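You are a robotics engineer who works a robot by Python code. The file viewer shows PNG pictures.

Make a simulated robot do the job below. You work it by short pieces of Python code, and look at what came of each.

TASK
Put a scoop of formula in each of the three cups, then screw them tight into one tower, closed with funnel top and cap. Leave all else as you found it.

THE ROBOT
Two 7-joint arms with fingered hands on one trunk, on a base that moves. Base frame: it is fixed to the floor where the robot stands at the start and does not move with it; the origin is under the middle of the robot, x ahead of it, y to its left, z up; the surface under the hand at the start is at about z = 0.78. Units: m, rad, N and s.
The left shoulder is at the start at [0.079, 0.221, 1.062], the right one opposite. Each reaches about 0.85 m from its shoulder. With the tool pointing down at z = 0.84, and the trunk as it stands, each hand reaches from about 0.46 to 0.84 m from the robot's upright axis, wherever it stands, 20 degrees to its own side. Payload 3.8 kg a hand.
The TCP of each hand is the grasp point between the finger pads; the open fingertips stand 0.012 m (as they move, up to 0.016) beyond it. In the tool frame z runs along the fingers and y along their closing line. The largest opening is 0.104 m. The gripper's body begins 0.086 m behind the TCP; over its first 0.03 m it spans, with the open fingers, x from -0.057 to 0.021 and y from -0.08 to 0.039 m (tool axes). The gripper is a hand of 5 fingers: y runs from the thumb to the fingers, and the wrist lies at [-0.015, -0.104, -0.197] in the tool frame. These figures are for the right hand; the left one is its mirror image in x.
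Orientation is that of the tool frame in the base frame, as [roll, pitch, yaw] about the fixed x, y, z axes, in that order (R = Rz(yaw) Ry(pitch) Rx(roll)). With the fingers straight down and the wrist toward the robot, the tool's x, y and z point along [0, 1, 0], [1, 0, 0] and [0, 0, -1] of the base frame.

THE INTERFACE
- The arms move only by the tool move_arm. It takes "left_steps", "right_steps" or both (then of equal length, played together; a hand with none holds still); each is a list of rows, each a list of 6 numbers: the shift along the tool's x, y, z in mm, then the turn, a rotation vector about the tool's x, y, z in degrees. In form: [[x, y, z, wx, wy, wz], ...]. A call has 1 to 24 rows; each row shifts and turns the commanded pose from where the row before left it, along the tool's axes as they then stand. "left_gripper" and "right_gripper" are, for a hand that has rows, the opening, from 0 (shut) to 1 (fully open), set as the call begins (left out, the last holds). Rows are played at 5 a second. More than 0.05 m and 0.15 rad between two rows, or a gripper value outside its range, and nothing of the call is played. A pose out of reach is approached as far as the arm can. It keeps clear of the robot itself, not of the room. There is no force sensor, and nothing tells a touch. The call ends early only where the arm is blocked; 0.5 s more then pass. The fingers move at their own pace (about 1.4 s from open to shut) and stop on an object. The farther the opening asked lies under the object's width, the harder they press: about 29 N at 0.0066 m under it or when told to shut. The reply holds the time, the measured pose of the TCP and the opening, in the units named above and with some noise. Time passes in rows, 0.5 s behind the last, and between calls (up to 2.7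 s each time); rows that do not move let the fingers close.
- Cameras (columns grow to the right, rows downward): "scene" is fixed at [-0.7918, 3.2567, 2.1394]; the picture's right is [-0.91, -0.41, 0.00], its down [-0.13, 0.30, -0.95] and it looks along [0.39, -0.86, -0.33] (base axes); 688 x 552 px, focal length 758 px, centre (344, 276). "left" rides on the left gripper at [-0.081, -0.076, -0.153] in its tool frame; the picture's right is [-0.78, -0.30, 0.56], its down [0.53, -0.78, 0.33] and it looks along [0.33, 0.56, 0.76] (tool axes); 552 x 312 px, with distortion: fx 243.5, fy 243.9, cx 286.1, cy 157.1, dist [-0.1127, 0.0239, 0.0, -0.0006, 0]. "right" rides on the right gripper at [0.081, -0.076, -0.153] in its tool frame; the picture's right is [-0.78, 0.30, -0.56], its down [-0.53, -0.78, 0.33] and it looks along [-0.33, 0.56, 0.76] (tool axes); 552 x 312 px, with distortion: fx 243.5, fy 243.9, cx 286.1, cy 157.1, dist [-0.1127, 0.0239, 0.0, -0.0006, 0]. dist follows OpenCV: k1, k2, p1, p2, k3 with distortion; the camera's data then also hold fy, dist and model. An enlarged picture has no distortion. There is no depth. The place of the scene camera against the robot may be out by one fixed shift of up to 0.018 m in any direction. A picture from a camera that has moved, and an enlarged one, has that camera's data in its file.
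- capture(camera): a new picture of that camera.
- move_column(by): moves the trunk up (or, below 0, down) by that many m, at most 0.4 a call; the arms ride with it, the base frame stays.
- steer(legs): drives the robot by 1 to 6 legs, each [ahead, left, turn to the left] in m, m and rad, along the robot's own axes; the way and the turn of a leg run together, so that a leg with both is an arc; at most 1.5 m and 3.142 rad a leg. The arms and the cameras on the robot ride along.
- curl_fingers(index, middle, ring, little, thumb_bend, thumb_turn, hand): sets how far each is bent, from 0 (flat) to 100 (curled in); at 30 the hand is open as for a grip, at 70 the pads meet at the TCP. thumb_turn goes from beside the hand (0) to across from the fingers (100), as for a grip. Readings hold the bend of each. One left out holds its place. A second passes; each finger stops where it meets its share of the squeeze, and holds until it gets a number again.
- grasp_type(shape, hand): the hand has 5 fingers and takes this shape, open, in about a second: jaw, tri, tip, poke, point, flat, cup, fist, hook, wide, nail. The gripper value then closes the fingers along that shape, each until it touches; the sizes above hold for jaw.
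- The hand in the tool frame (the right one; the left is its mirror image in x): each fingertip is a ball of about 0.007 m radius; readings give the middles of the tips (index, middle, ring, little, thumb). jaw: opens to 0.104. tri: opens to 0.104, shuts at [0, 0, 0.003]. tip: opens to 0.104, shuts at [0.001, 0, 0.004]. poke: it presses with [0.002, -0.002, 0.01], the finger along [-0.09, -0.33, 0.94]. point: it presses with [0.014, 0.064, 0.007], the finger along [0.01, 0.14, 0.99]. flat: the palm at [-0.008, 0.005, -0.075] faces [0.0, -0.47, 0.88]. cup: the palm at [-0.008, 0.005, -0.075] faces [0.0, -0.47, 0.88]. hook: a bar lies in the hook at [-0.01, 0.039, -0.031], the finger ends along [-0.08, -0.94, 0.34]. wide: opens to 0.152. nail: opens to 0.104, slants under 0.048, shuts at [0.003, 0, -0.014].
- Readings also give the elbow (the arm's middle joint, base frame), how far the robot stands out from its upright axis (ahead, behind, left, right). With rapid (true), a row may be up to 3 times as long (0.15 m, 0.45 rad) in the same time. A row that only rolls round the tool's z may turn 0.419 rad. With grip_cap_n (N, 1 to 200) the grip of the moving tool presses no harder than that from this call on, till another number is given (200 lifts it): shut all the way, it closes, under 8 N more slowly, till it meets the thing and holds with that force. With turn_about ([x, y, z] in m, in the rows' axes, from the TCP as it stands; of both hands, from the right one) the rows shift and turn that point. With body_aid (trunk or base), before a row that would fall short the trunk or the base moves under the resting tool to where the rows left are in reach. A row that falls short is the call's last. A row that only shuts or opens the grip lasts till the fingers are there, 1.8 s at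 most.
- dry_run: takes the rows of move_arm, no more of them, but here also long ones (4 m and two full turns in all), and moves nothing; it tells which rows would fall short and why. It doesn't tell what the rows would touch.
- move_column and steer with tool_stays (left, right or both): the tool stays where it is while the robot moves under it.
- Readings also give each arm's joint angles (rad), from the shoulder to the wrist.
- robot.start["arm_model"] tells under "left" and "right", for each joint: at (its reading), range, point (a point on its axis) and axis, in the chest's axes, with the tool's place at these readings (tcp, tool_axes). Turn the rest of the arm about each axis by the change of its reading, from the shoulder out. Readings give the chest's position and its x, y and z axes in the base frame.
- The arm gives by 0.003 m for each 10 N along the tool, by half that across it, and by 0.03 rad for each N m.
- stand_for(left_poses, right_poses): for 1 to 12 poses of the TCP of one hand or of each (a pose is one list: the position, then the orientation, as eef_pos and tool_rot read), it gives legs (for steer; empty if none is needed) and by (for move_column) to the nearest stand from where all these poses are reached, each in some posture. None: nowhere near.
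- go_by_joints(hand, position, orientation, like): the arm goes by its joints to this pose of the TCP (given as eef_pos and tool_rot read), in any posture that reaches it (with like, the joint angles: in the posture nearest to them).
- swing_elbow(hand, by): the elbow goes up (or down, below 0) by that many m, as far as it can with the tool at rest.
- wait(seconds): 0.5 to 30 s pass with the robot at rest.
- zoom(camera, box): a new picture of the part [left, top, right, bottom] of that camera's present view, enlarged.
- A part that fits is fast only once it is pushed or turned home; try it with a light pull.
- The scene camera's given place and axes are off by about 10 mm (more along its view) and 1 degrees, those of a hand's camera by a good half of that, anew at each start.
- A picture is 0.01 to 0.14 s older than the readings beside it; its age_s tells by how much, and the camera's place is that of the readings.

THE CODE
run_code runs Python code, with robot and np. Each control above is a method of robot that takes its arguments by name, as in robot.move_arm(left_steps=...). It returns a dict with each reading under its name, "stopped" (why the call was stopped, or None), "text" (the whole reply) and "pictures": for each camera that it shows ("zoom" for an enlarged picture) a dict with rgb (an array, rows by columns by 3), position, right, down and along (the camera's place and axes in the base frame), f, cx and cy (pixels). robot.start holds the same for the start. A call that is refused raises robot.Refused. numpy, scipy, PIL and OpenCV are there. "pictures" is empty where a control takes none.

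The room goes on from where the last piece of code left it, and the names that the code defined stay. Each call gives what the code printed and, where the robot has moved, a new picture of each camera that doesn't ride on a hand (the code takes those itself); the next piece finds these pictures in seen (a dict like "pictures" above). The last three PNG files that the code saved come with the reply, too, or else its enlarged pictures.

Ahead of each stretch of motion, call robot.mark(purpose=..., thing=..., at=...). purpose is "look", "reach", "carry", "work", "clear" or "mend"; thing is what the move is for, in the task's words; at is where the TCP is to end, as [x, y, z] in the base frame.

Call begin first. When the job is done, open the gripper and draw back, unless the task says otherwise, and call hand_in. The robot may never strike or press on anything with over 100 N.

Request:
begin()

```text
The code runs in /workdir/runs/start0.
t: 0.0
left_eef_pos: [0.4596, 0.3263, 1.0053]
left_tool_rot: [3.14, 0.0, 1.572]
left_width: 0.1037
left_shape: jaw
left_bend: [30.0, 30.0, 30.0, 30.0, 30.0, 97.0]
left_fingertips: [[-0.0064, 0.0584, 0.0033], [0.0111, 0.0584, 0.0042], [0.0282, 0.0597, 0.0], [0.0434, 0.0569, -0.0193], [-0.0001, -0.0588, 0.0014]]
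left_joint angles: [0.848, 0.908, 0.138, 2.213, 1.047, -2.005, 0.461]
left_elbow: [0.2051, 0.4544, 0.9344]
right_eef_pos: [0.602, -0.079, 0.9634]
right_tool_rot: [-3.141, -0.001, 1.57]
right_width: 0.1035
right_shape: jaw
right_bend: [30.0, 30.0, 30.0, 30.0, 30.0, 97.0]
right_fingertips: [[0.0063, 0.0581, 0.003], [-0.0115, 0.0591, 0.0037], [-0.0281, 0.0594, -0.0005], [-0.0435, 0.0571, -0.0191], [-0.0005, -0.0592, 0.002]]
right_joint angles: [1.175, 0.059, -0.41, 1.733, 0.178, -1.967, 0.452]
right_elbow: [0.3292, -0.2285, 0.9089]
trunk travel left (down, up): [-0.15, 0.306]
robot x, y, heading: [-0.0035, 0.0014, -0.001]
stands out: [0.678, 0.323, 0.532, 0.301]
chest position: [0.0408, 0.0005, 1.0719]
chest axes: [[0.97, 0.0, -0.243], [0.0, 1.0, -0.0001], [0.243, 0.0001, 0.97]]
at 0 s; pictures: scene
```

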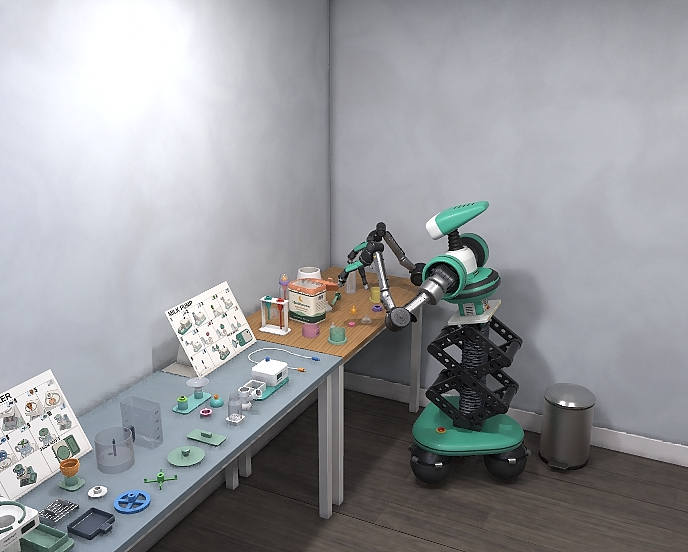

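```python
from PIL import Image
import json
def save(p,name,scale=1):
    im=Image.fromarray(p['rgb'])
    if scale!=1: im=im.resize((int(im.width*scale),int(im.height*scale)),Image.LANCZOS)
    im.save(name)
print(robot.start.keys())
print(robot.start['arm_model'])
z=robot.zoom(camera='scene',box=[250,240,420,370])
print(z['text'])
save(z['pictures']['zoom'],'z0.png')
cl=robot.capture(camera='left'); cr=robot.capture(camera='right')
save(cl['pictures']['left'],'l0.png',2); save(cr['pictures']['right'],'r0.png',2)
for k,v in cl['pictures']['left'].items():
    if k!='rgb': print(k,v)
```

```text
dict_keys(['stopped', 'text', 't', 'left_eef_pos', 'left_tool_rot', 'left_width', 'left_shape', 'left_bend', 'left_fingertips', 'left_joint angles', 'left_elbow', 'right_eef_pos', 'right_tool_rot', 'right_width', 'right_shape', 'right_bend', 'right_fingertips', 'right_joint angles', 'right_elbow', 'trunk travel left (down, up)', 'robot x, y, heading', 'stands out', 'chest position', 'chest axes', 'pictures', 'arm_model'])
{'left': {'at': [0.84788, 0.90687, 0.13788, 2.21273, 1.04667, -2.00538, 0.46112], 'range': [[-1.15192, 2.96706], [-0.40143, 2.56563], [-2.56563, 2.56563], [0.03491, 2.51327], [-2.86234, 2.86234], [-2.00713, 2.00713], [-3.00197, 3.00197]], 'point': [[0.0396, 0.152, 0.0002], [0.0396, 0.221, 0.0002], [0.0801, 0.29, -0.0355], [0.1916, 0.4535, -0.0947], [0.2319, 0.4313, 0.0041], [0.2727, 0.3412, 0.2041], [0.3155, 0.3412, 0.1695]], 'axis': [[0.0, -1.0, -0.0001], [0.6614, -0.0001, 0.75], [-0.4622, -0.7876, 0.4075], [0.676, -0.6104, -0.4129], [-0.183, 0.4037, -0.8964], [-0.2797, -0.8955, -0.3463], [-0.7778, -0.0001, 0.6285]], 'slides': [False, False, False, False, False, False, False], 'tcp': [0.4219, 0.3263, 0.0381], 'tool_axes': [[0.0, 1.0, 0.0001], [0.97, 0.0, 0.243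], [0.243, 0.0001, -0.97]]}, 'right': {'at': [1.17443, 0.05952, -0.41068, 1.73294, 0.17855, -1.96664, 0.45169], 'range': [[-1.15192, 2.96706], [-0.40143, 2.56563], [-2.56563, 2.56563], [0.03491, 2.51327], [-2.86234, 2.86234], [-2.00713, 2.00713], [-3.00197, 3.00197]], 'point': [[0.0396, -0.1522, 0.0002], [0.0396, -0.2212, 0.0002], [0.1203, -0.2264, -0.0336], [0.3197, -0.2268, -0.0875], [0.3716, -0.1843, -0.0016], [0.4211, -0.0945, 0.1965], [0.4639, -0.0945, 0.1619]], 'axis': [[0.0, -1.0, -0.0001], [-0.3857, 0.0001, -0.9226], [0.921, -0.0595, -0.385], [0.1036, -0.9153, 0.3893], [0.2219, 0.4028, 0.888], [0.2742, -0.8997, 0.3396], [0.7778, -0.0002, -0.6285]], 'slides': [False, False, False, False, False, False, False], 'tcp': [0.5704, -0.0795, 0.0305], 'tool_axes': [[0.0002, 1.0, -0.0001], [0.97, -0.0001, 0.2429], [0.2429, -0.0001, -0.97]]}}
4.05 times; it has an f, cx and cy of its own
position [0.3832 0.2461 1.1584]
right [-0.296  -0.7759 -0.557 ]
down [-0.7764  0.5351 -0.3328]
along [ 0.5563  0.334  -0.761 ]
f 243.5
cx 286.1
cy 157.1
fy 243.9
dist [-0.1127  0.0239  0.     -0.0006  0.    ]
model radial
age_s 0.124
at 0 s; pictures: z0.png, l0.png, r0.png
```

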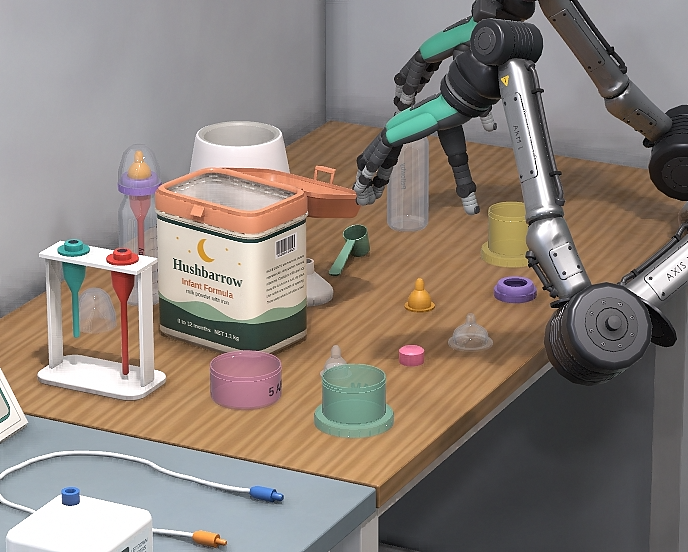

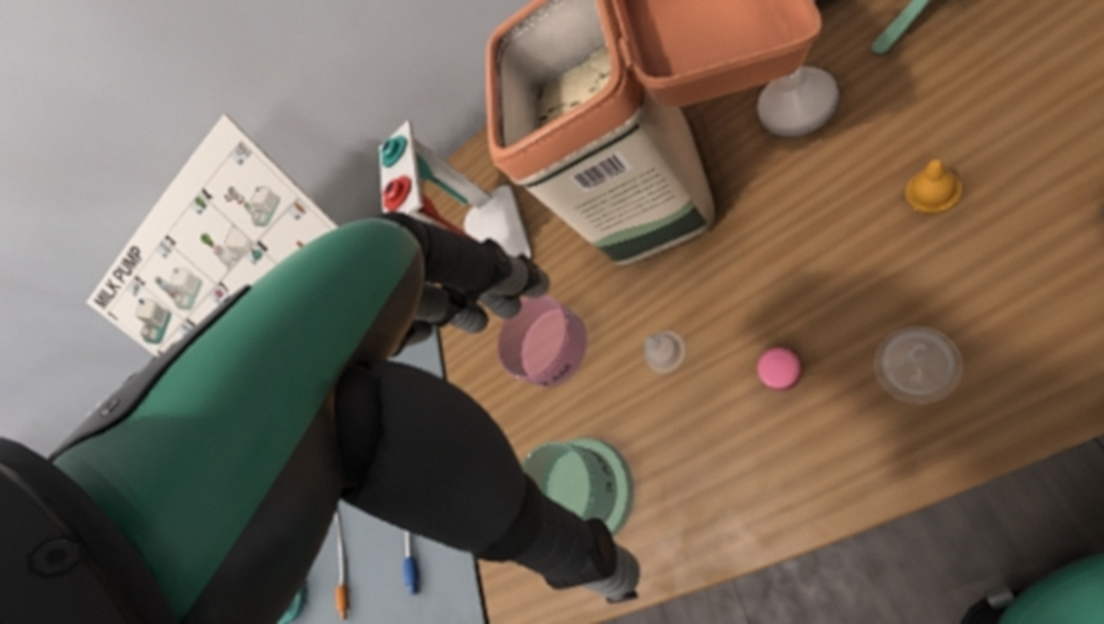

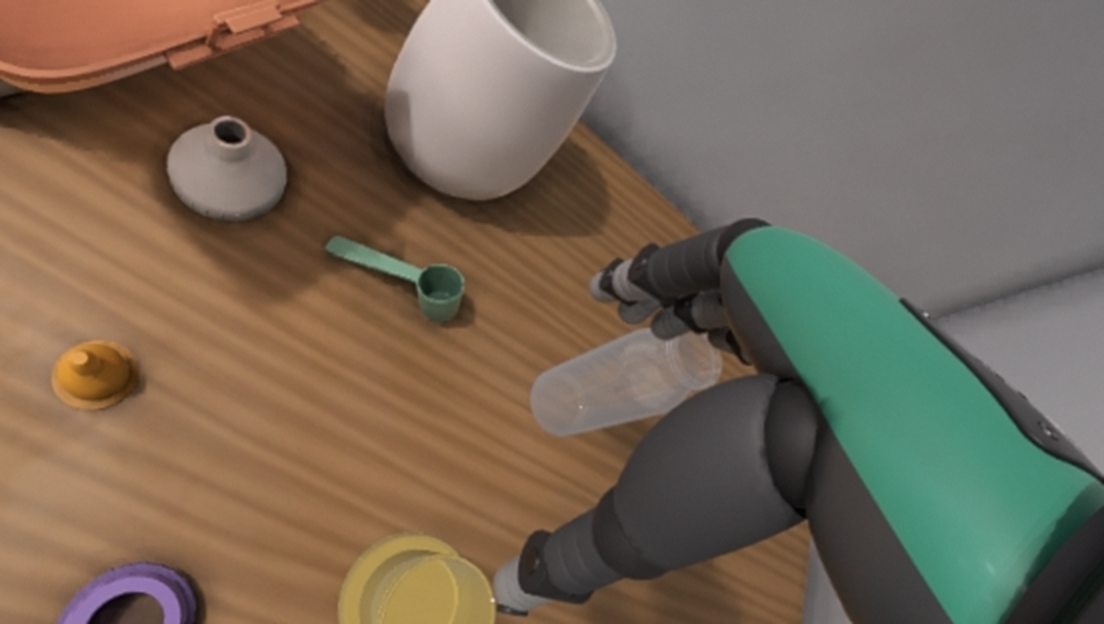

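```python
P={}
def zm(cam,box,name):
    z=robot.zoom(camera=cam,box=box); p=z['pictures']['zoom']; save(p,name+'.png'); P[name]=p; print(name,p['rgb'].shape,z['text']); return p
P['scene0']=robot.start['pictures']['scene']; P['l0']=cl['pictures']['left']; P['r0']=cr['pictures']['right']
zm('scene',[285,290,400,360],'z1')
zm('scene',[270,255,385,335],'z2')
zm('left',[220,120,440,290],'z3')
```

```text
z1 (552, 688, 3) 5.98 times; it has an f, cx and cy of its own
z2 (552, 688, 3) 5.98 times; it has an f, cx and cy of its own
z3 (315, 552, 3) 1.72 times; it has an f, cx and cy of its own
at 0 s; pictures: z1.png, z2.png, z3.png
```

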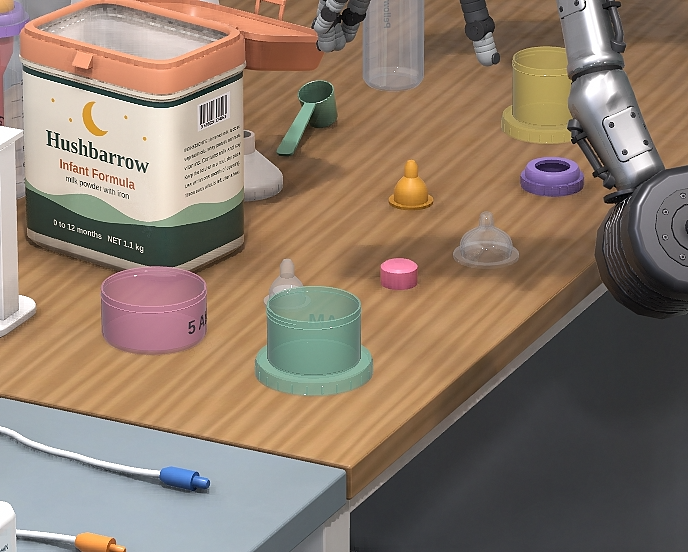

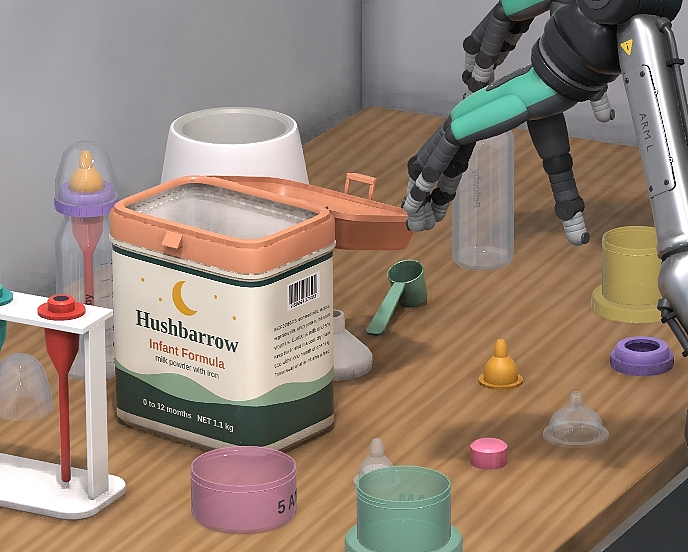

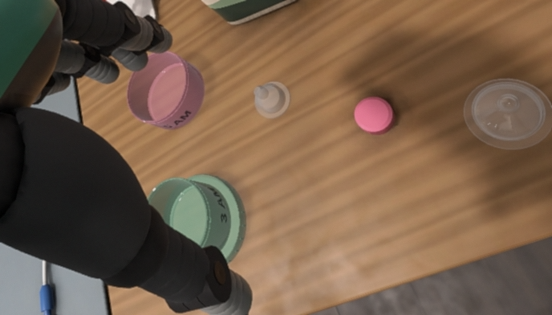

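```python
zm('left',[230,0,430,140],'z4')
zm('right',[70,40,250,175],'z5')
zm('right',[140,230,280,312],'z6')
```

```text
z4 (315, 552, 3) 2.04 times; it has an f, cx and cy of its own
z5 (315, 552, 3) 2.10 times; it has an f, cx and cy of its own
z6 (315, 552, 3) 3.31 times; it has an f, cx and cy of its own
at 0 s; pictures: z4.png, z5.png, z6.png
```

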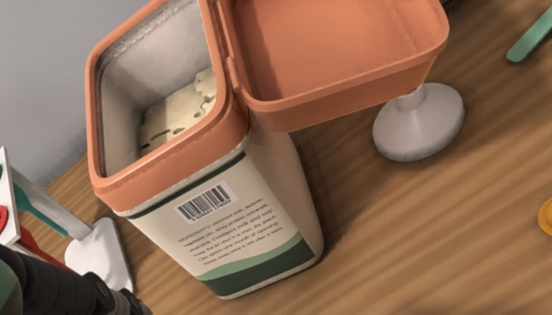

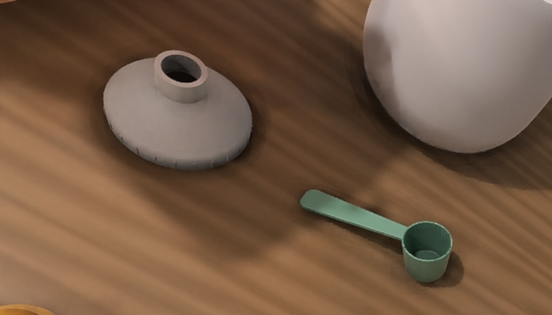

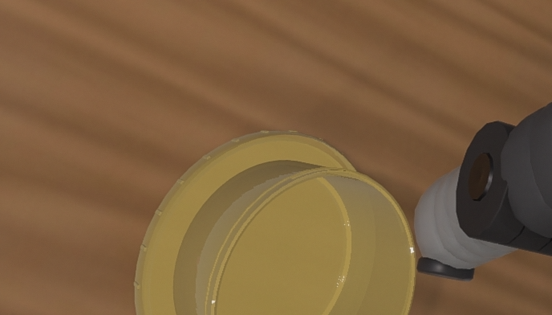

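```python
zm('left',[235,135,325,205],'z7')
zm('left',[245,205,335,275],'z8')
zm('left',[360,160,420,205],'z9')
```

```text
z7 (315, 552, 3) 4.46 times; it has an f, cx and cy of its own
z8 (315, 552, 3) 4.28 times; it has an f, cx and cy of its own
z9 (315, 552, 3) 6.70 times; it has an f, cx and cy of its own
at 0 s; pictures: z7.png, z8.png, z9.png
```

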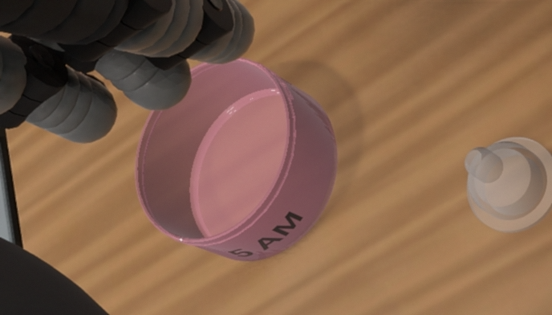

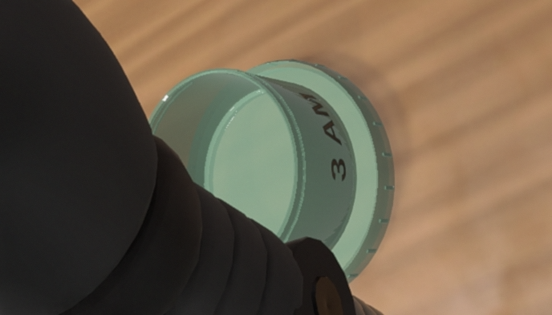

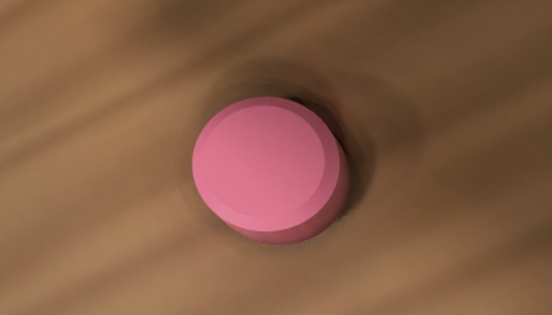

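```python
import cv2
from scipy.spatial.transform import Rotation as Rot
from scipy.optimize import least_squares
np.set_printoptions(precision=4,suppress=True,linewidth=150)
def ray(p,u,v):
    fx=p['f']; fy=p.get('fy',fx) or fx
    if p.get('dist') is not None and np.any(np.array(p['dist'])!=0):
        K=np.array([[fx,0,p['cx']],[0,fy,p['cy']],[0,0,1.]])
        q=cv2.undistortPointsIter(np.array([[[u,v]]],float),K,np.array(p['dist'],float),None,None,(3,100,1e-9))[0,0]
        x,y=q
    else: x=(u-p['cx'])/fx; y=(v-p['cy'])/fy
    d=np.array(p['right'])*x+np.array(p['down'])*y+np.array(p['along'])
    return np.array(p['position'],float),d/np.linalg.norm(d)
def onz(p,u,v,z):
    o,d=ray(p,u,v); return o+d*(z-o[2])/d[2]
def proj(p,X):
    X=np.atleast_2d(X)-np.array(p['position'])
    c=np.stack([X@np.array(p['right']),X@np.array(p['down']),X@np.array(p['along'])],1)
    x=c[:,0]/c[:,2]; y=c[:,1]/c[:,2]
    fx=p['f']; fy=p.get('fy',fx) or fx
    if p.get('dist') is not None:
        k1,k2,p1,p2,k3=p['dist']; r2=x*x+y*y; s=1+k1*r2+k2*r2*r2+k3*r2**3
        x,y=x*s+2*p1*x*y+p2*(r2+2*x*x), y*s+p1*(r2+2*y*y)+2*p2*x*y
    return np.stack([x*fx+p['cx'],y*fy+p['cy']],1)
def tri(obs):
    A=np.zeros((3,3));b=np.zeros(3);R=[]
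    for n,u,v in obs:
        o,d=ray(P[n] if isinstance(n,str) else n,u,v); M=np.eye(3)-np.outer(d,d);A+=M;b+=M@o;R.append((o,M))
    X=np.linalg.solve(A,b)
    return X,[round(float(np.linalg.norm(M@(X-o))),4) for o,M in R]
for n in ['z1','z5','z4']:
    print({k:v for k,v in P[n].items() if k!='rgb'})
# orange teat tip
print('teat',tri([('l0',935/2,163/2),('r0',80/2,358/2),('z1',410,161)]))
print('teat LR',tri([('l0',935/2,163/2),('r0',80/2,358/2)]))
print('teat base LR',tri([('l0',933/2,188/2),('r0',95/2,375/2)]))
print('scoop handle end',tri([('z4',512,55),('z5',304,199)]))
print('scoop handle end',tri([('z4',512,55),('z5',304,199),('z1',283,152)]))
print('funnel top',tri([('z5',180,68),('z1',243,134)]))
print('cap top',tri([('z9',259,163),('z1',399,265)]))
print('pink rim',tri([('z7',215,150),('z1',153,287)]))
print('green rim',tri([('z8',226,165),('z1',313,306)]))
```

```text
{'position': array([-0.7918,  3.2567,  2.1394]), 'right': array([-0.9114, -0.4116,  0.    ]), 'down': array([-0.1344,  0.2977, -0.9451]), 'along': array([ 0.389 , -0.8614, -0.3266]), 'f': 4536.6, 'cx': 353.0, 'cy': -17.1, 'age_s': 0.117}
{'position': array([0.5261, 0.0015, 1.1154]), 'right': array([ 0.296 , -0.7765,  0.5563]), 'down': array([-0.7762, -0.5349, -0.3336]), 'along': array([ 0.5566, -0.3331, -0.7611]), 'f': 511.0, 'cx': 566.5, 'cy': 273.5, 'age_s': 0.131}
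{'position': array([0.3832, 0.2461, 1.1584]), 'right': array([-0.296 , -0.7759, -0.557 ]), 'down': array([-0.7764,  0.5351, -0.3328]), 'along': array([ 0.5563,  0.334 , -0.761 ]), 'f': 497.3, 'cx': 175.8, 'cy': 349.4, 'age_s': 0.124}
teat (array([0.5678, 0.1054, 0.8048]), [0.0095, 0.0103, 0.0123])
teat LR (array([0.5575, 0.1026, 0.8239]), [0.0018, 0.0018])
teat base LR (array([0.5573, 0.1028, 0.7925]), [0.0025, 0.0025])
scoop handle end (array([0.6957, 0.0491, 0.7941]), [0.0029, 0.0029])
scoop handle end (array([0.7148, 0.0473, 0.7681]), [0.0105, 0.0089, 0.0072])
funnel top (array([0.7142, 0.138 , 0.8118]), [0.0011, 0.0011])
cap top (array([0.5131, 0.2696, 0.7795]), [0.0047, 0.0047])
pink rim (array([0.6423, 0.4475, 0.8091]), [0.0005, 0.0005])
green rim (array([0.4995, 0.4616, 0.8222]), [0.0034, 0.0034])
at 0 s; pictures: none, as the robot has not moved
```

```python
zm('left',[240,0,330,85],'z10')
zm('right',[155,105,245,170],'z11')
zm('right',[75,50,155,115],'z12')
for n in ['z10','z11','z12']: save(P[n],n+'.png',2)
```

```text
z10 (315, 552, 3) 3.40 times; it has an f, cx and cy of its own
z11 (315, 552, 3) 4.67 times; it has an f, cx and cy of its own
z12 (315, 552, 3) 4.20 times; it has an f, cx and cy of its own
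at 0 s; pictures: z10.png, z11.png, z12.png
```

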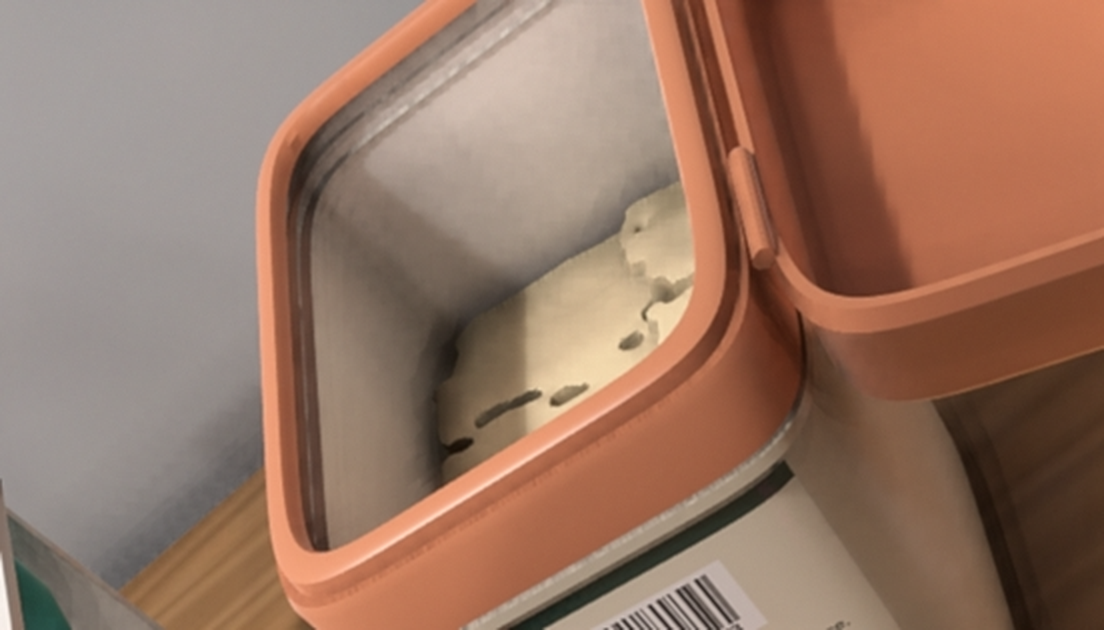

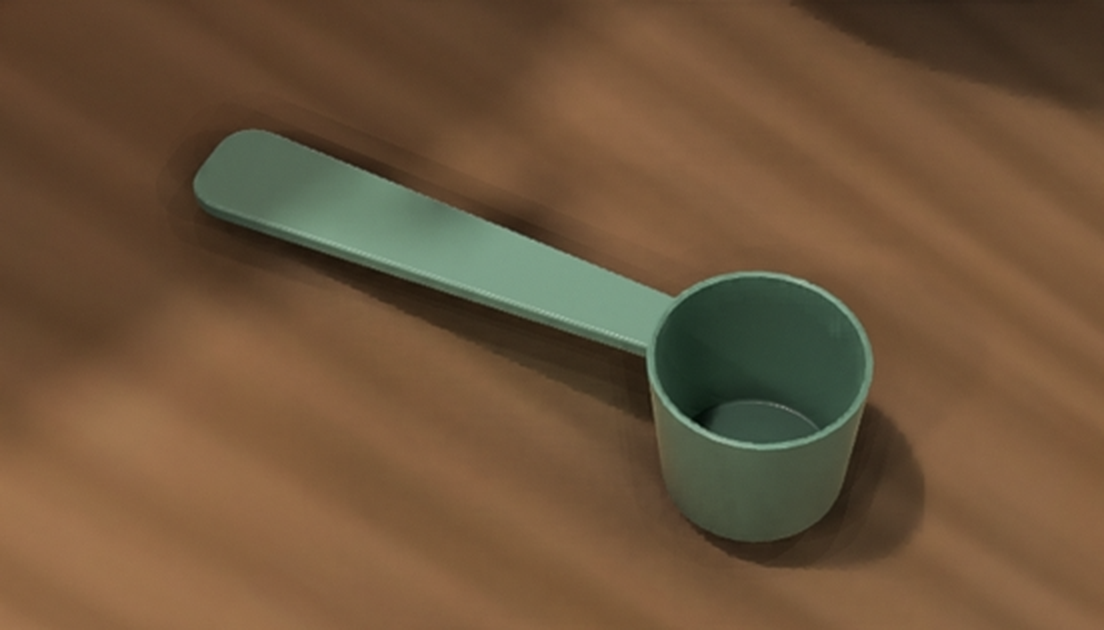

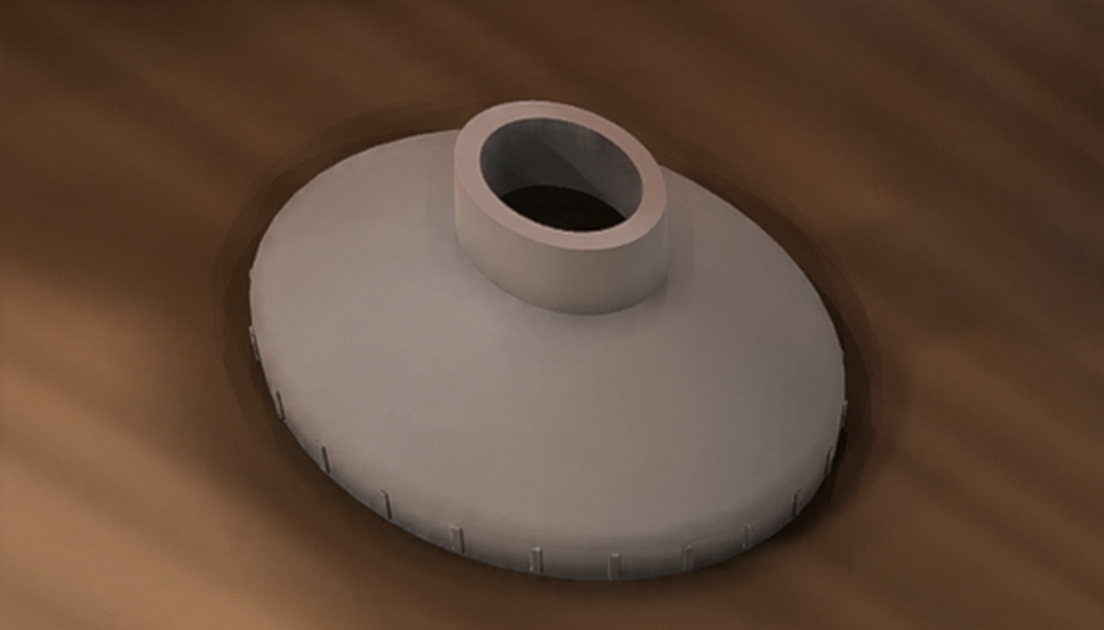

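```python
from PIL import ImageDraw
def pose(r,h):
    T=np.eye(4); T[:3,:3]=Rot.from_euler('xyz',r[h+'_tool_rot']).as_matrix(); T[:3,3]=r[h+'_eef_pos']; return T
def tips(r,h):
    T=pose(r,h); return np.array(r[h+'_fingertips'])@T[:3,:3].T+T[:3,3]
def overlay(p,name,pts=(),lines=(),scale=2,col=(255,0,0)):
    im=Image.fromarray(p['rgb']).resize((p['rgb'].shape[1]*scale,p['rgb'].shape[0]*scale),Image.LANCZOS); d=ImageDraw.Draw(im)
    for X in pts:
        u,v=(proj(p,X)[0]+0.0)*scale; d.ellipse([u-2,v-2,u+2,v+2],outline=col)
    for L in lines:
        q=(proj(p,L)+0.0)*scale; d.line([tuple(a) for a in q],fill=col,width=1)
    im.save(name)
S0=robot.start
zm('scene',[320,240,400,320],'z13')
overlay(P['z13'],'o1.png',pts=list(tips(S0,'left'))+list(tips(S0,'right')))
overlay(P['l0'],'o2.png',pts=list(tips(S0,'left')))
overlay(P['r0'],'o3.png',pts=list(tips(S0,'right')))
```

```text
z13 (552, 688, 3) 6.90 times; it has an f, cx and cy of its own
at 0 s; pictures: o1.png, o2.png, o3.png
```

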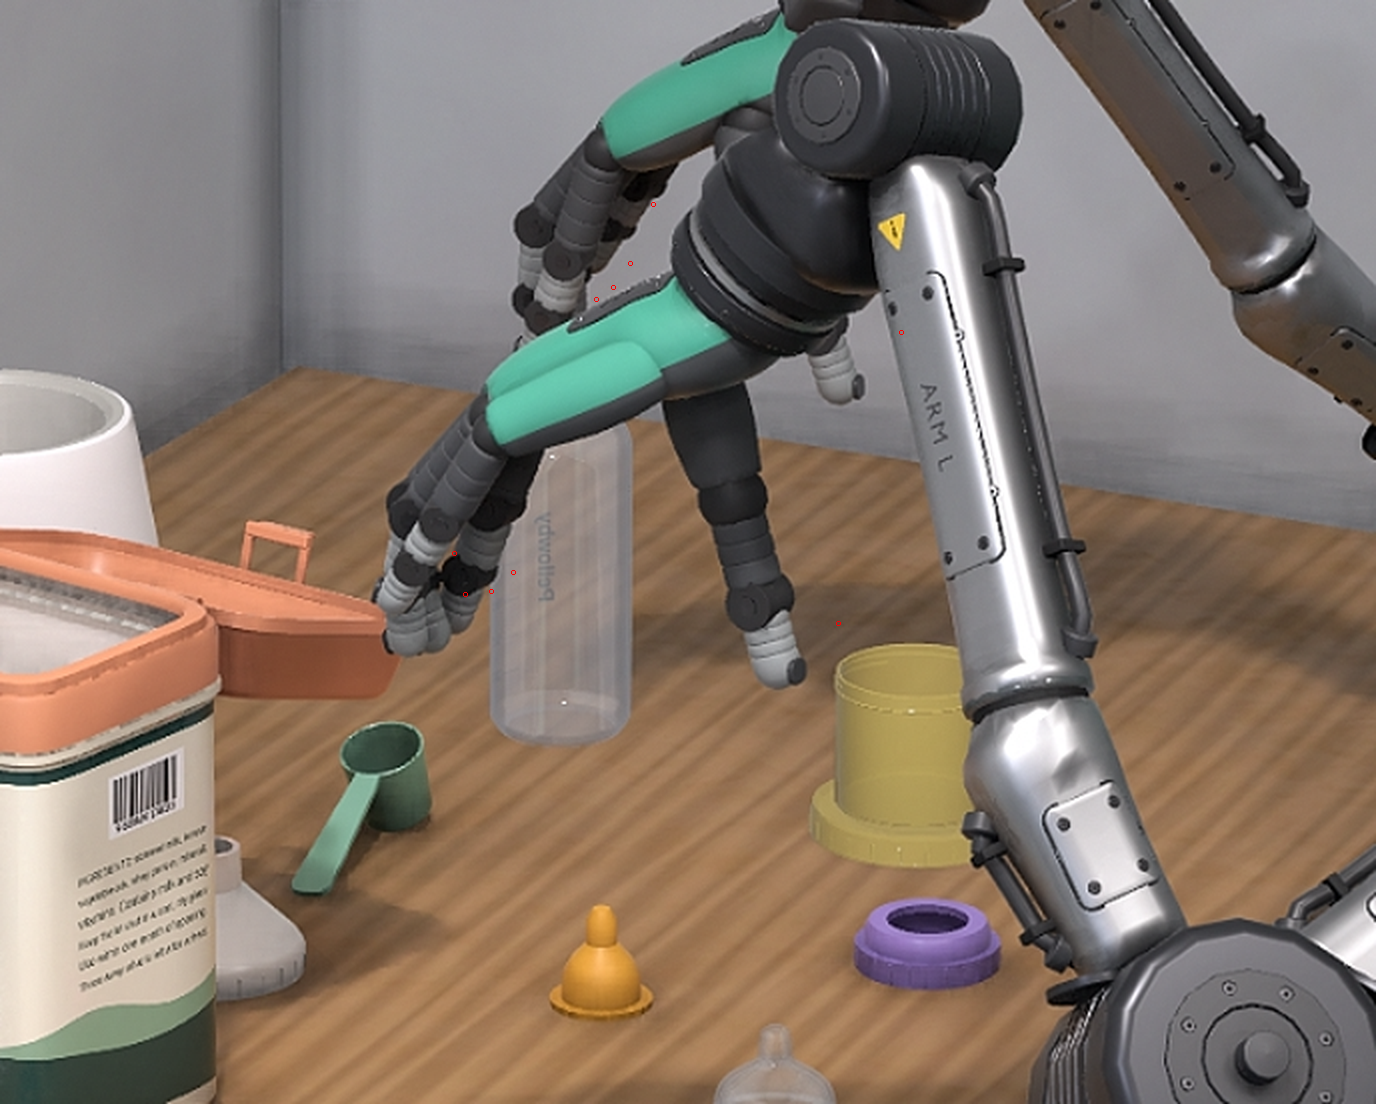

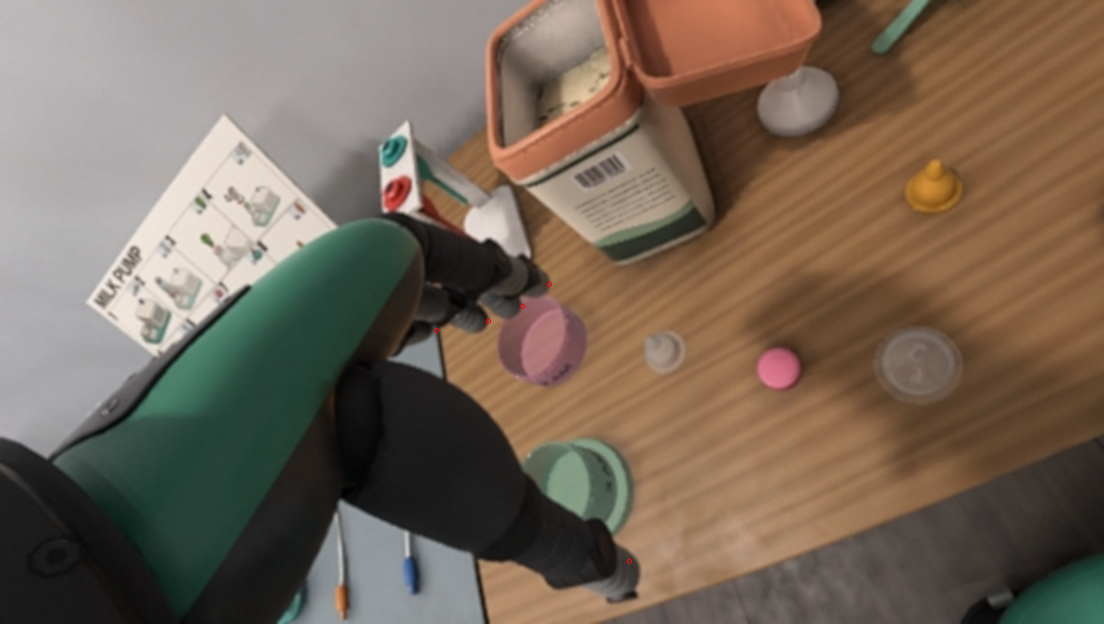

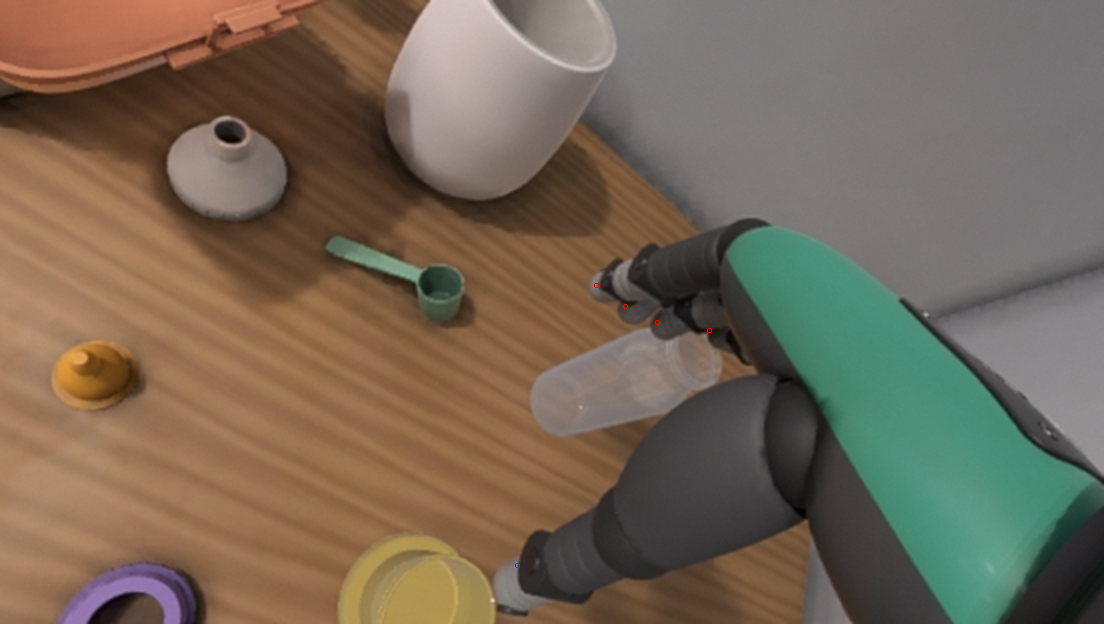

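```python
zm('scene',[284,274,344,330],'z14')
zm('left',[235,0,365,140],'z15')
zm('right',[0,0,170,70],'z16')
for n in ['z14','z15','z16']: save(P[n],n+'.png',2)
```

```text
z14 (552, 688, 3) 9.86 times; it has an f, cx and cy of its own
z15 (315, 552, 3) 2.10 times; it has an f, cx and cy of its own
z16 (315, 552, 3) 2.65 times; it has an f, cx and cy of its own
at 0 s; pictures: z14.png, z15.png, z16.png
```

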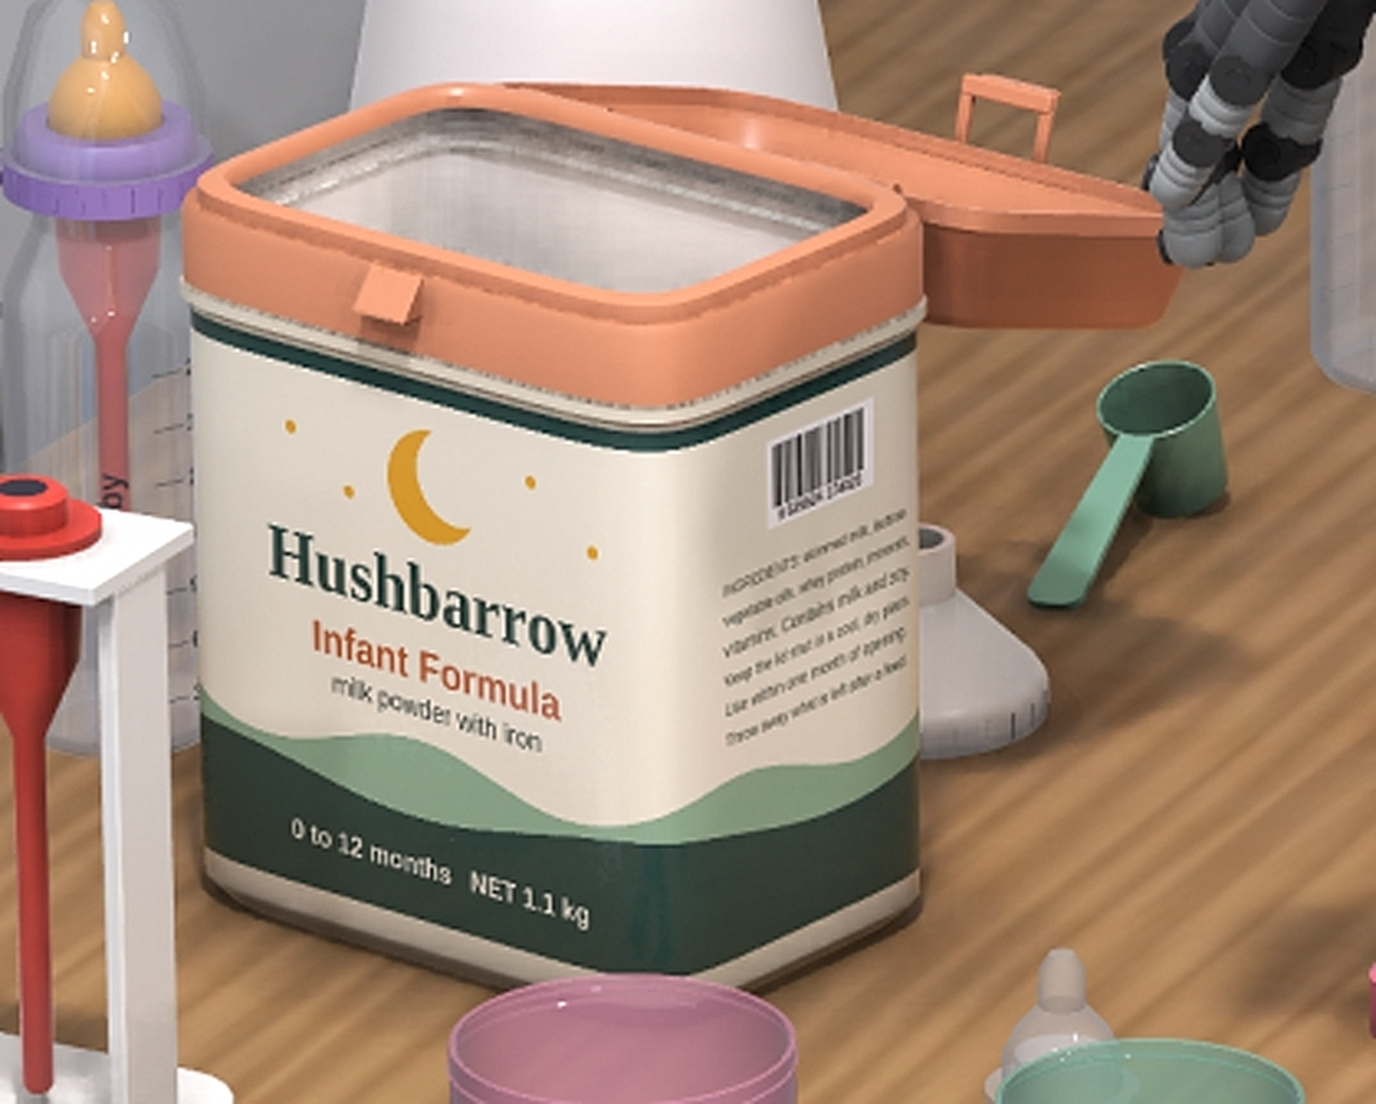

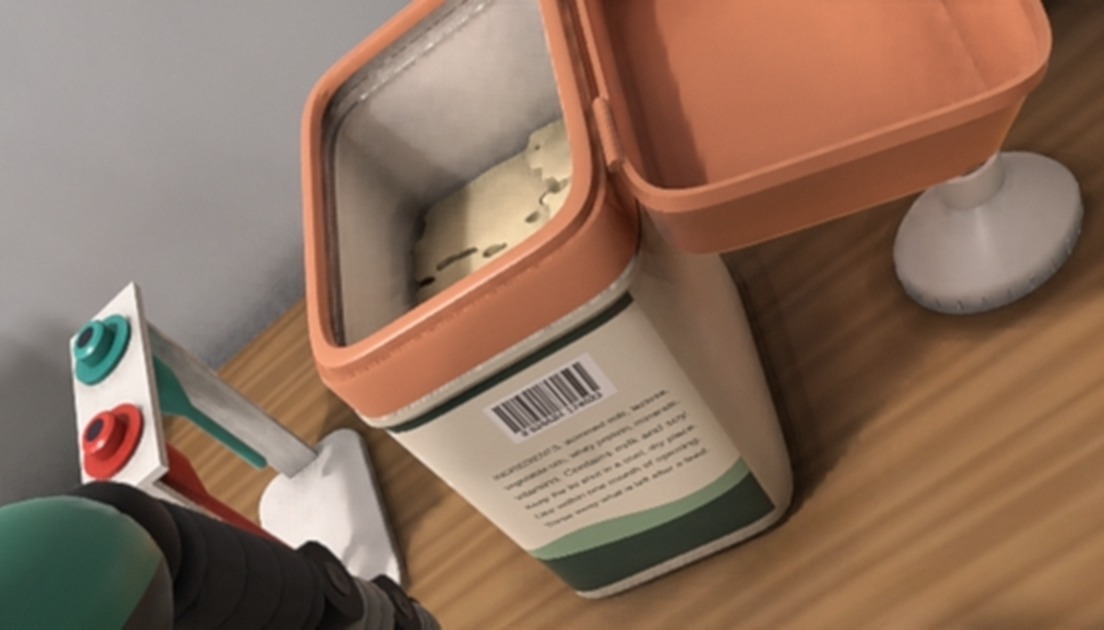

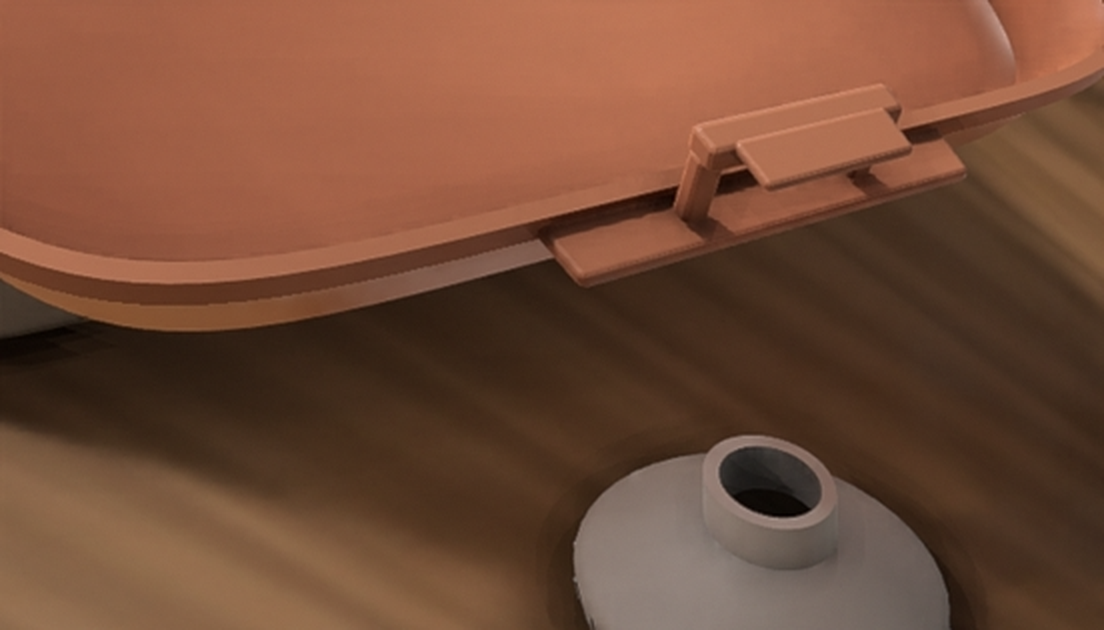

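```python
CAM={}  # picture name -> camera
for n in P: 
    pos=np.array(P[n]['position']); CAM[n]='scene' if pos[1]>2 else ('left' if pos[1]>0.1 else 'right')
COR={c:np.zeros(6) for c in ['scene','left','right']}
def corr(p,c,cor=None):
    x=(cor or COR)[c]; Rc=np.stack([p['right'],p['down'],p['along']],1)
    U,_,Vt=np.linalg.svd(Rc); Rc=U@Vt
    q=dict(p); q['position']=np.array(p['position'])+Rc@x[:3]; R2=Rc@Rot.from_rotvec(x[3:]).as_matrix()
    q['right'],q['down'],q['along']=R2.T; return q
def C(n,cor=None): return corr(P[n],CAM[n],cor)
h=lambda n,u,v:(n,u/2,v/2)
PTS={
'bTL':[h('z14',767,437),h('z15',483,407)],
'bTR':[h('z14',873,397),h('z15',587,352)],
'bBR':[h('z14',873,484),h('z15',617,391)],
'bBL':[h('z14',767,530),h('z15',516,445)],
'hend':[h('z14',1054,601),h('z11',213,155),('z4',511,57)],
'spout':[h('z12',560,175),h('z14',926,538)],
'teat':[h('z13',602,910),h('l0',935,163),h('r0',78,357)],
'cap':[('z9',259,163),('z1',399,265.5)],
'latN':[h('z14',1056,93),h('z16',702,135)],
'latF':[h('z14',968,77),h('z16',882,90)],
'rack':[h('z14',192,523),h('z15',165,467)],
'bowl':[h('z14',1157,400),h('z11',760,360)],
'gteat':[h('z14',1061,952),('z7',480,163)],
}
tl=tips(S0,'left'); tr=tips(S0,'right')
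KNOWN=[(tl[4],h('z13',775,666),.002),(tr[4],h('z13',838,382),.002),(tl[0],h('z13',452,615),.002),(tl[2],h('z13',403,637),.002),
 (tl[0],h('l0',535,280),.003),(tl[1],h('l0',508,302),.003),(tl[2],h('l0',474,319),.003),(tl[4],h('l0',622,578),.003),
 (tr[0],h('r0',606,286),.003),(tr[1],h('r0',634,308),.003),(tr[2],h('r0',667,324),.003),(tr[4],h('r0',514,585),.003)]
def rayres(p,u,v,X):
    o,d=ray(p,u,v); e=X-o; e=e-d*(e@d); return np.array([e@p['right'],e@p['down'],e@p['along']])
def BA(verbose=True):
    names=list(PTS); X0=[tri([(C(n),u,v) for n,u,v in PTS[k]])[0] for k in names]
    x0=np.concatenate([COR['scene'],COR['left'],COR['right']]+X0)
    def f(x):
        cor={'scene':x[:6],'left':x[6:12],'right':x[12:18]}; cache={}
        def cc(n):
            if n not in cache: cache[n]=C(n,cor)
            return cache[n]
        r=[x[:3]/.012,x[3:6]/.012,x[6:9]/.004,x[9:12]/.007,x[12:15]/.004,x[15:18]/.007]
        for i,k in enumerate(names):
            for n,u,v in PTS[k]: r.append(rayres(cc(n),u,v,x[18+3*i:21+3*i])/.001)
        for X,(n,u,v),s in KNOWN: r.append(rayres(cc(n),u,v,X)/s)
        return np.concatenate(r)
    s=least_squares(f,x0,loss='soft_l1',x_scale=0.01)
    x=s.x; COR['scene'],COR['left'],COR['right']=x[:6],x[6:12],x[12:18]
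    out={}
    for i,k in enumerate(names):
        out[k]=x[18+3*i:21+3*i]
        if verbose: print(k,out[k],[round(np.linalg.norm(rayres(C(n),u,v,out[k]))*1000,1) for n,u,v in PTS[k]])
    print(COR); print([round(np.linalg.norm(rayres(C(n),u,v,X))*1000,1) for X,(n,u,v),s in KNOWN])
    return out
XP=BA()
print(proj(P['l0'],tl[4])*2)
```

```text
bTL [0.6501 0.3067 0.9244] [np.float64(0.0), np.float64(0.0)]
bTR [0.6406 0.2688 0.923 ] [np.float64(0.0), np.float64(0.0)]
bBR [0.6408 0.2693 0.9012] [np.float64(0.1), np.float64(0.1)]
bBL [0.6499 0.3081 0.9017] [np.float64(0.2), np.float64(0.2)]
hend [0.6969 0.0486 0.7863] [np.float64(0.4), np.float64(0.2), np.float64(0.1)]
spout [0.6971 0.1244 0.8299] [np.float64(1.2), np.float64(1.1)]
teat [0.5581 0.1015 0.8175] [np.float64(0.5), np.float64(0.2), np.float64(0.6)]
cap [0.4993 0.2649 0.7982] [np.float64(0.3), np.float64(0.4)]
latN [0.6664 0.1088 0.945 ] [np.float64(0.1), np.float64(0.1)]
latF [0.6929 0.1036 0.9442] [np.float64(0.1), np.float64(0.1)]
rack [0.7333 0.4362 0.9352] [np.float64(0.0), np.float64(0.0)]
bowl [ 0.702  -0.0275  0.8139] [np.float64(0.2), np.float64(0.2)]
gteat [0.5609 0.3356 0.8188] [np.float64(1.1), np.float64(1.0)]
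{'scene': array([ 0.0057,  0.0096, -0.0048,  0.0073,  0.0043,  0.0072]), 'left': array([ 0.0043,  0.0008,  0.0054, -0.0004,  0.0037,  0.004 ]), 'right': array([-0.0026, -0.0006,  0.0075, -0.002 , -0.0017, -0.0077])}
[np.float64(0.6), np.float64(0.8), np.float64(1.3), np.float64(1.5), np.float64(1.4), np.float64(1.4), np.float64(0.8), np.float64(3.4), np.float64(0.5), np.float64(0.5), np.float64(0.3), np.float64(3.1)]
[[629.6942 561.4278]]
at 0 s; pictures: none, as the robot has not moved
```

```python
def sdrr(q,a,b,r):
    d=np.abs(q)-np.array([a-r,b-r]); return np.linalg.norm(np.maximum(d,0))+min(max(d),0)-r
def fit_rr(obs,x0):
    def f(x):
        cx,cy,z,yaw,a,b,r=x; Rm=np.array([[np.cos(yaw),np.sin(yaw)],[-np.sin(yaw),np.cos(yaw)]])
        return [sdrr(Rm@(onz(C(n),u,v,z)[:2]-[cx,cy]),a,b,r)*1000*(0.5 if CAM[n]=='scene' else 1) for n,u,v in obs]
    s=least_squares(f,x0,loss='soft_l1',x_scale=0.01); print(s.x,np.round(s.fun,1)); return s.x
def rr_pts(x,z=None,grow=0):
    cx,cy,zz,yaw,a,b,r=x; a+=grow;b+=grow;r=max(r+grow,0.001); L=[]
    for k,(sx,sy) in enumerate([(1,1),(-1,1),(-1,-1),(1,-1)]):
        for t in np.linspace(0,np.pi/2,7)+k*np.pi/2: L.append([sx*(a-r)+r*np.cos(t),sy*(b-r)+r*np.sin(t)])
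    L.append(L[0]); L=np.array(L)@np.array([[np.cos(yaw),np.sin(yaw)],[-np.sin(yaw),np.cos(yaw)]])+[cx,cy]
    return np.c_[L,np.full(len(L),zz if z is None else z)]
obs=[h('z14',*q) for q in [(233,183),(330,142),(420,110),(455,106),(640,150),(830,192),(868,210),(790,250),(700,289),(655,294),(450,248),(260,203)]]
obs+=[h('z10',*q) for q in [(290,190),(310,140),(400,62),(470,5),(643,10),(670,130),(693,250),(680,315),(640,358),(500,447),(340,545),(310,540),(298,380)]]
TIN=fit_rr(obs,[0.71,0.28,0.955,-0.25,0.065,0.05,0.015])
def circ(c,r,n=60):
    t=np.linspace(0,2*np.pi,n); return np.c_[c[0]+r*np.cos(t),c[1]+r*np.sin(t),np.full(n,c[2])]
def fit_circ(obs,x0,z=None,r=None,verbose=True):
    def f(x):
        zz=x[2] if z is None else z; rr=x[3] if r is None else r
        return [(np.linalg.norm(onz(C(n),u,v,zz)[:2]-x[:2])-rr)*1000*(0.5 if CAM[n]=='scene' else 1) for n,u,v in obs]+[(x[2]-zz)*1e3,(x[3]-rr)*1e3]
    s=least_squares(f,x0,loss='soft_l1',x_scale=0.01)
    if verbose: print(s.x,np.round(s.fun[:-2],1))
    return s.x
overlay(C('z10'),'o1.png',lines=[rr_pts(TIN,z) for z in [TIN[2],0.90,0.88,0.86,0.84]])
zm('scene',[298,319,323,343],'s_pink'); zm('scene',[324,322,351,348],'s_green')
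save(P['s_pink'],'s_pink.png'); save(P['s_green'],'s_green.png')
```

```text
[ 0.7238  0.273   0.963  -0.2531  0.0683  0.0462  0.0155] [-0.4 -0.5 -1.2 -2.6 -3.5 -1.3  0.4  1.1  1.6 -0.9 -2.4 -0.7  0.3  0.6  0.2  0.6  0.3  0.7  0.3 -0.  -0.3 -0.5 -0.1  0.4  0.1]
s_pink (552, 688, 3) 16.00 times; it has an f, cx and cy of its own
s_green (552, 688, 3) 16.00 times; it has an f, cx and cy of its own
at 0 s; pictures: o1.png, s_pink.png, s_green.png
```

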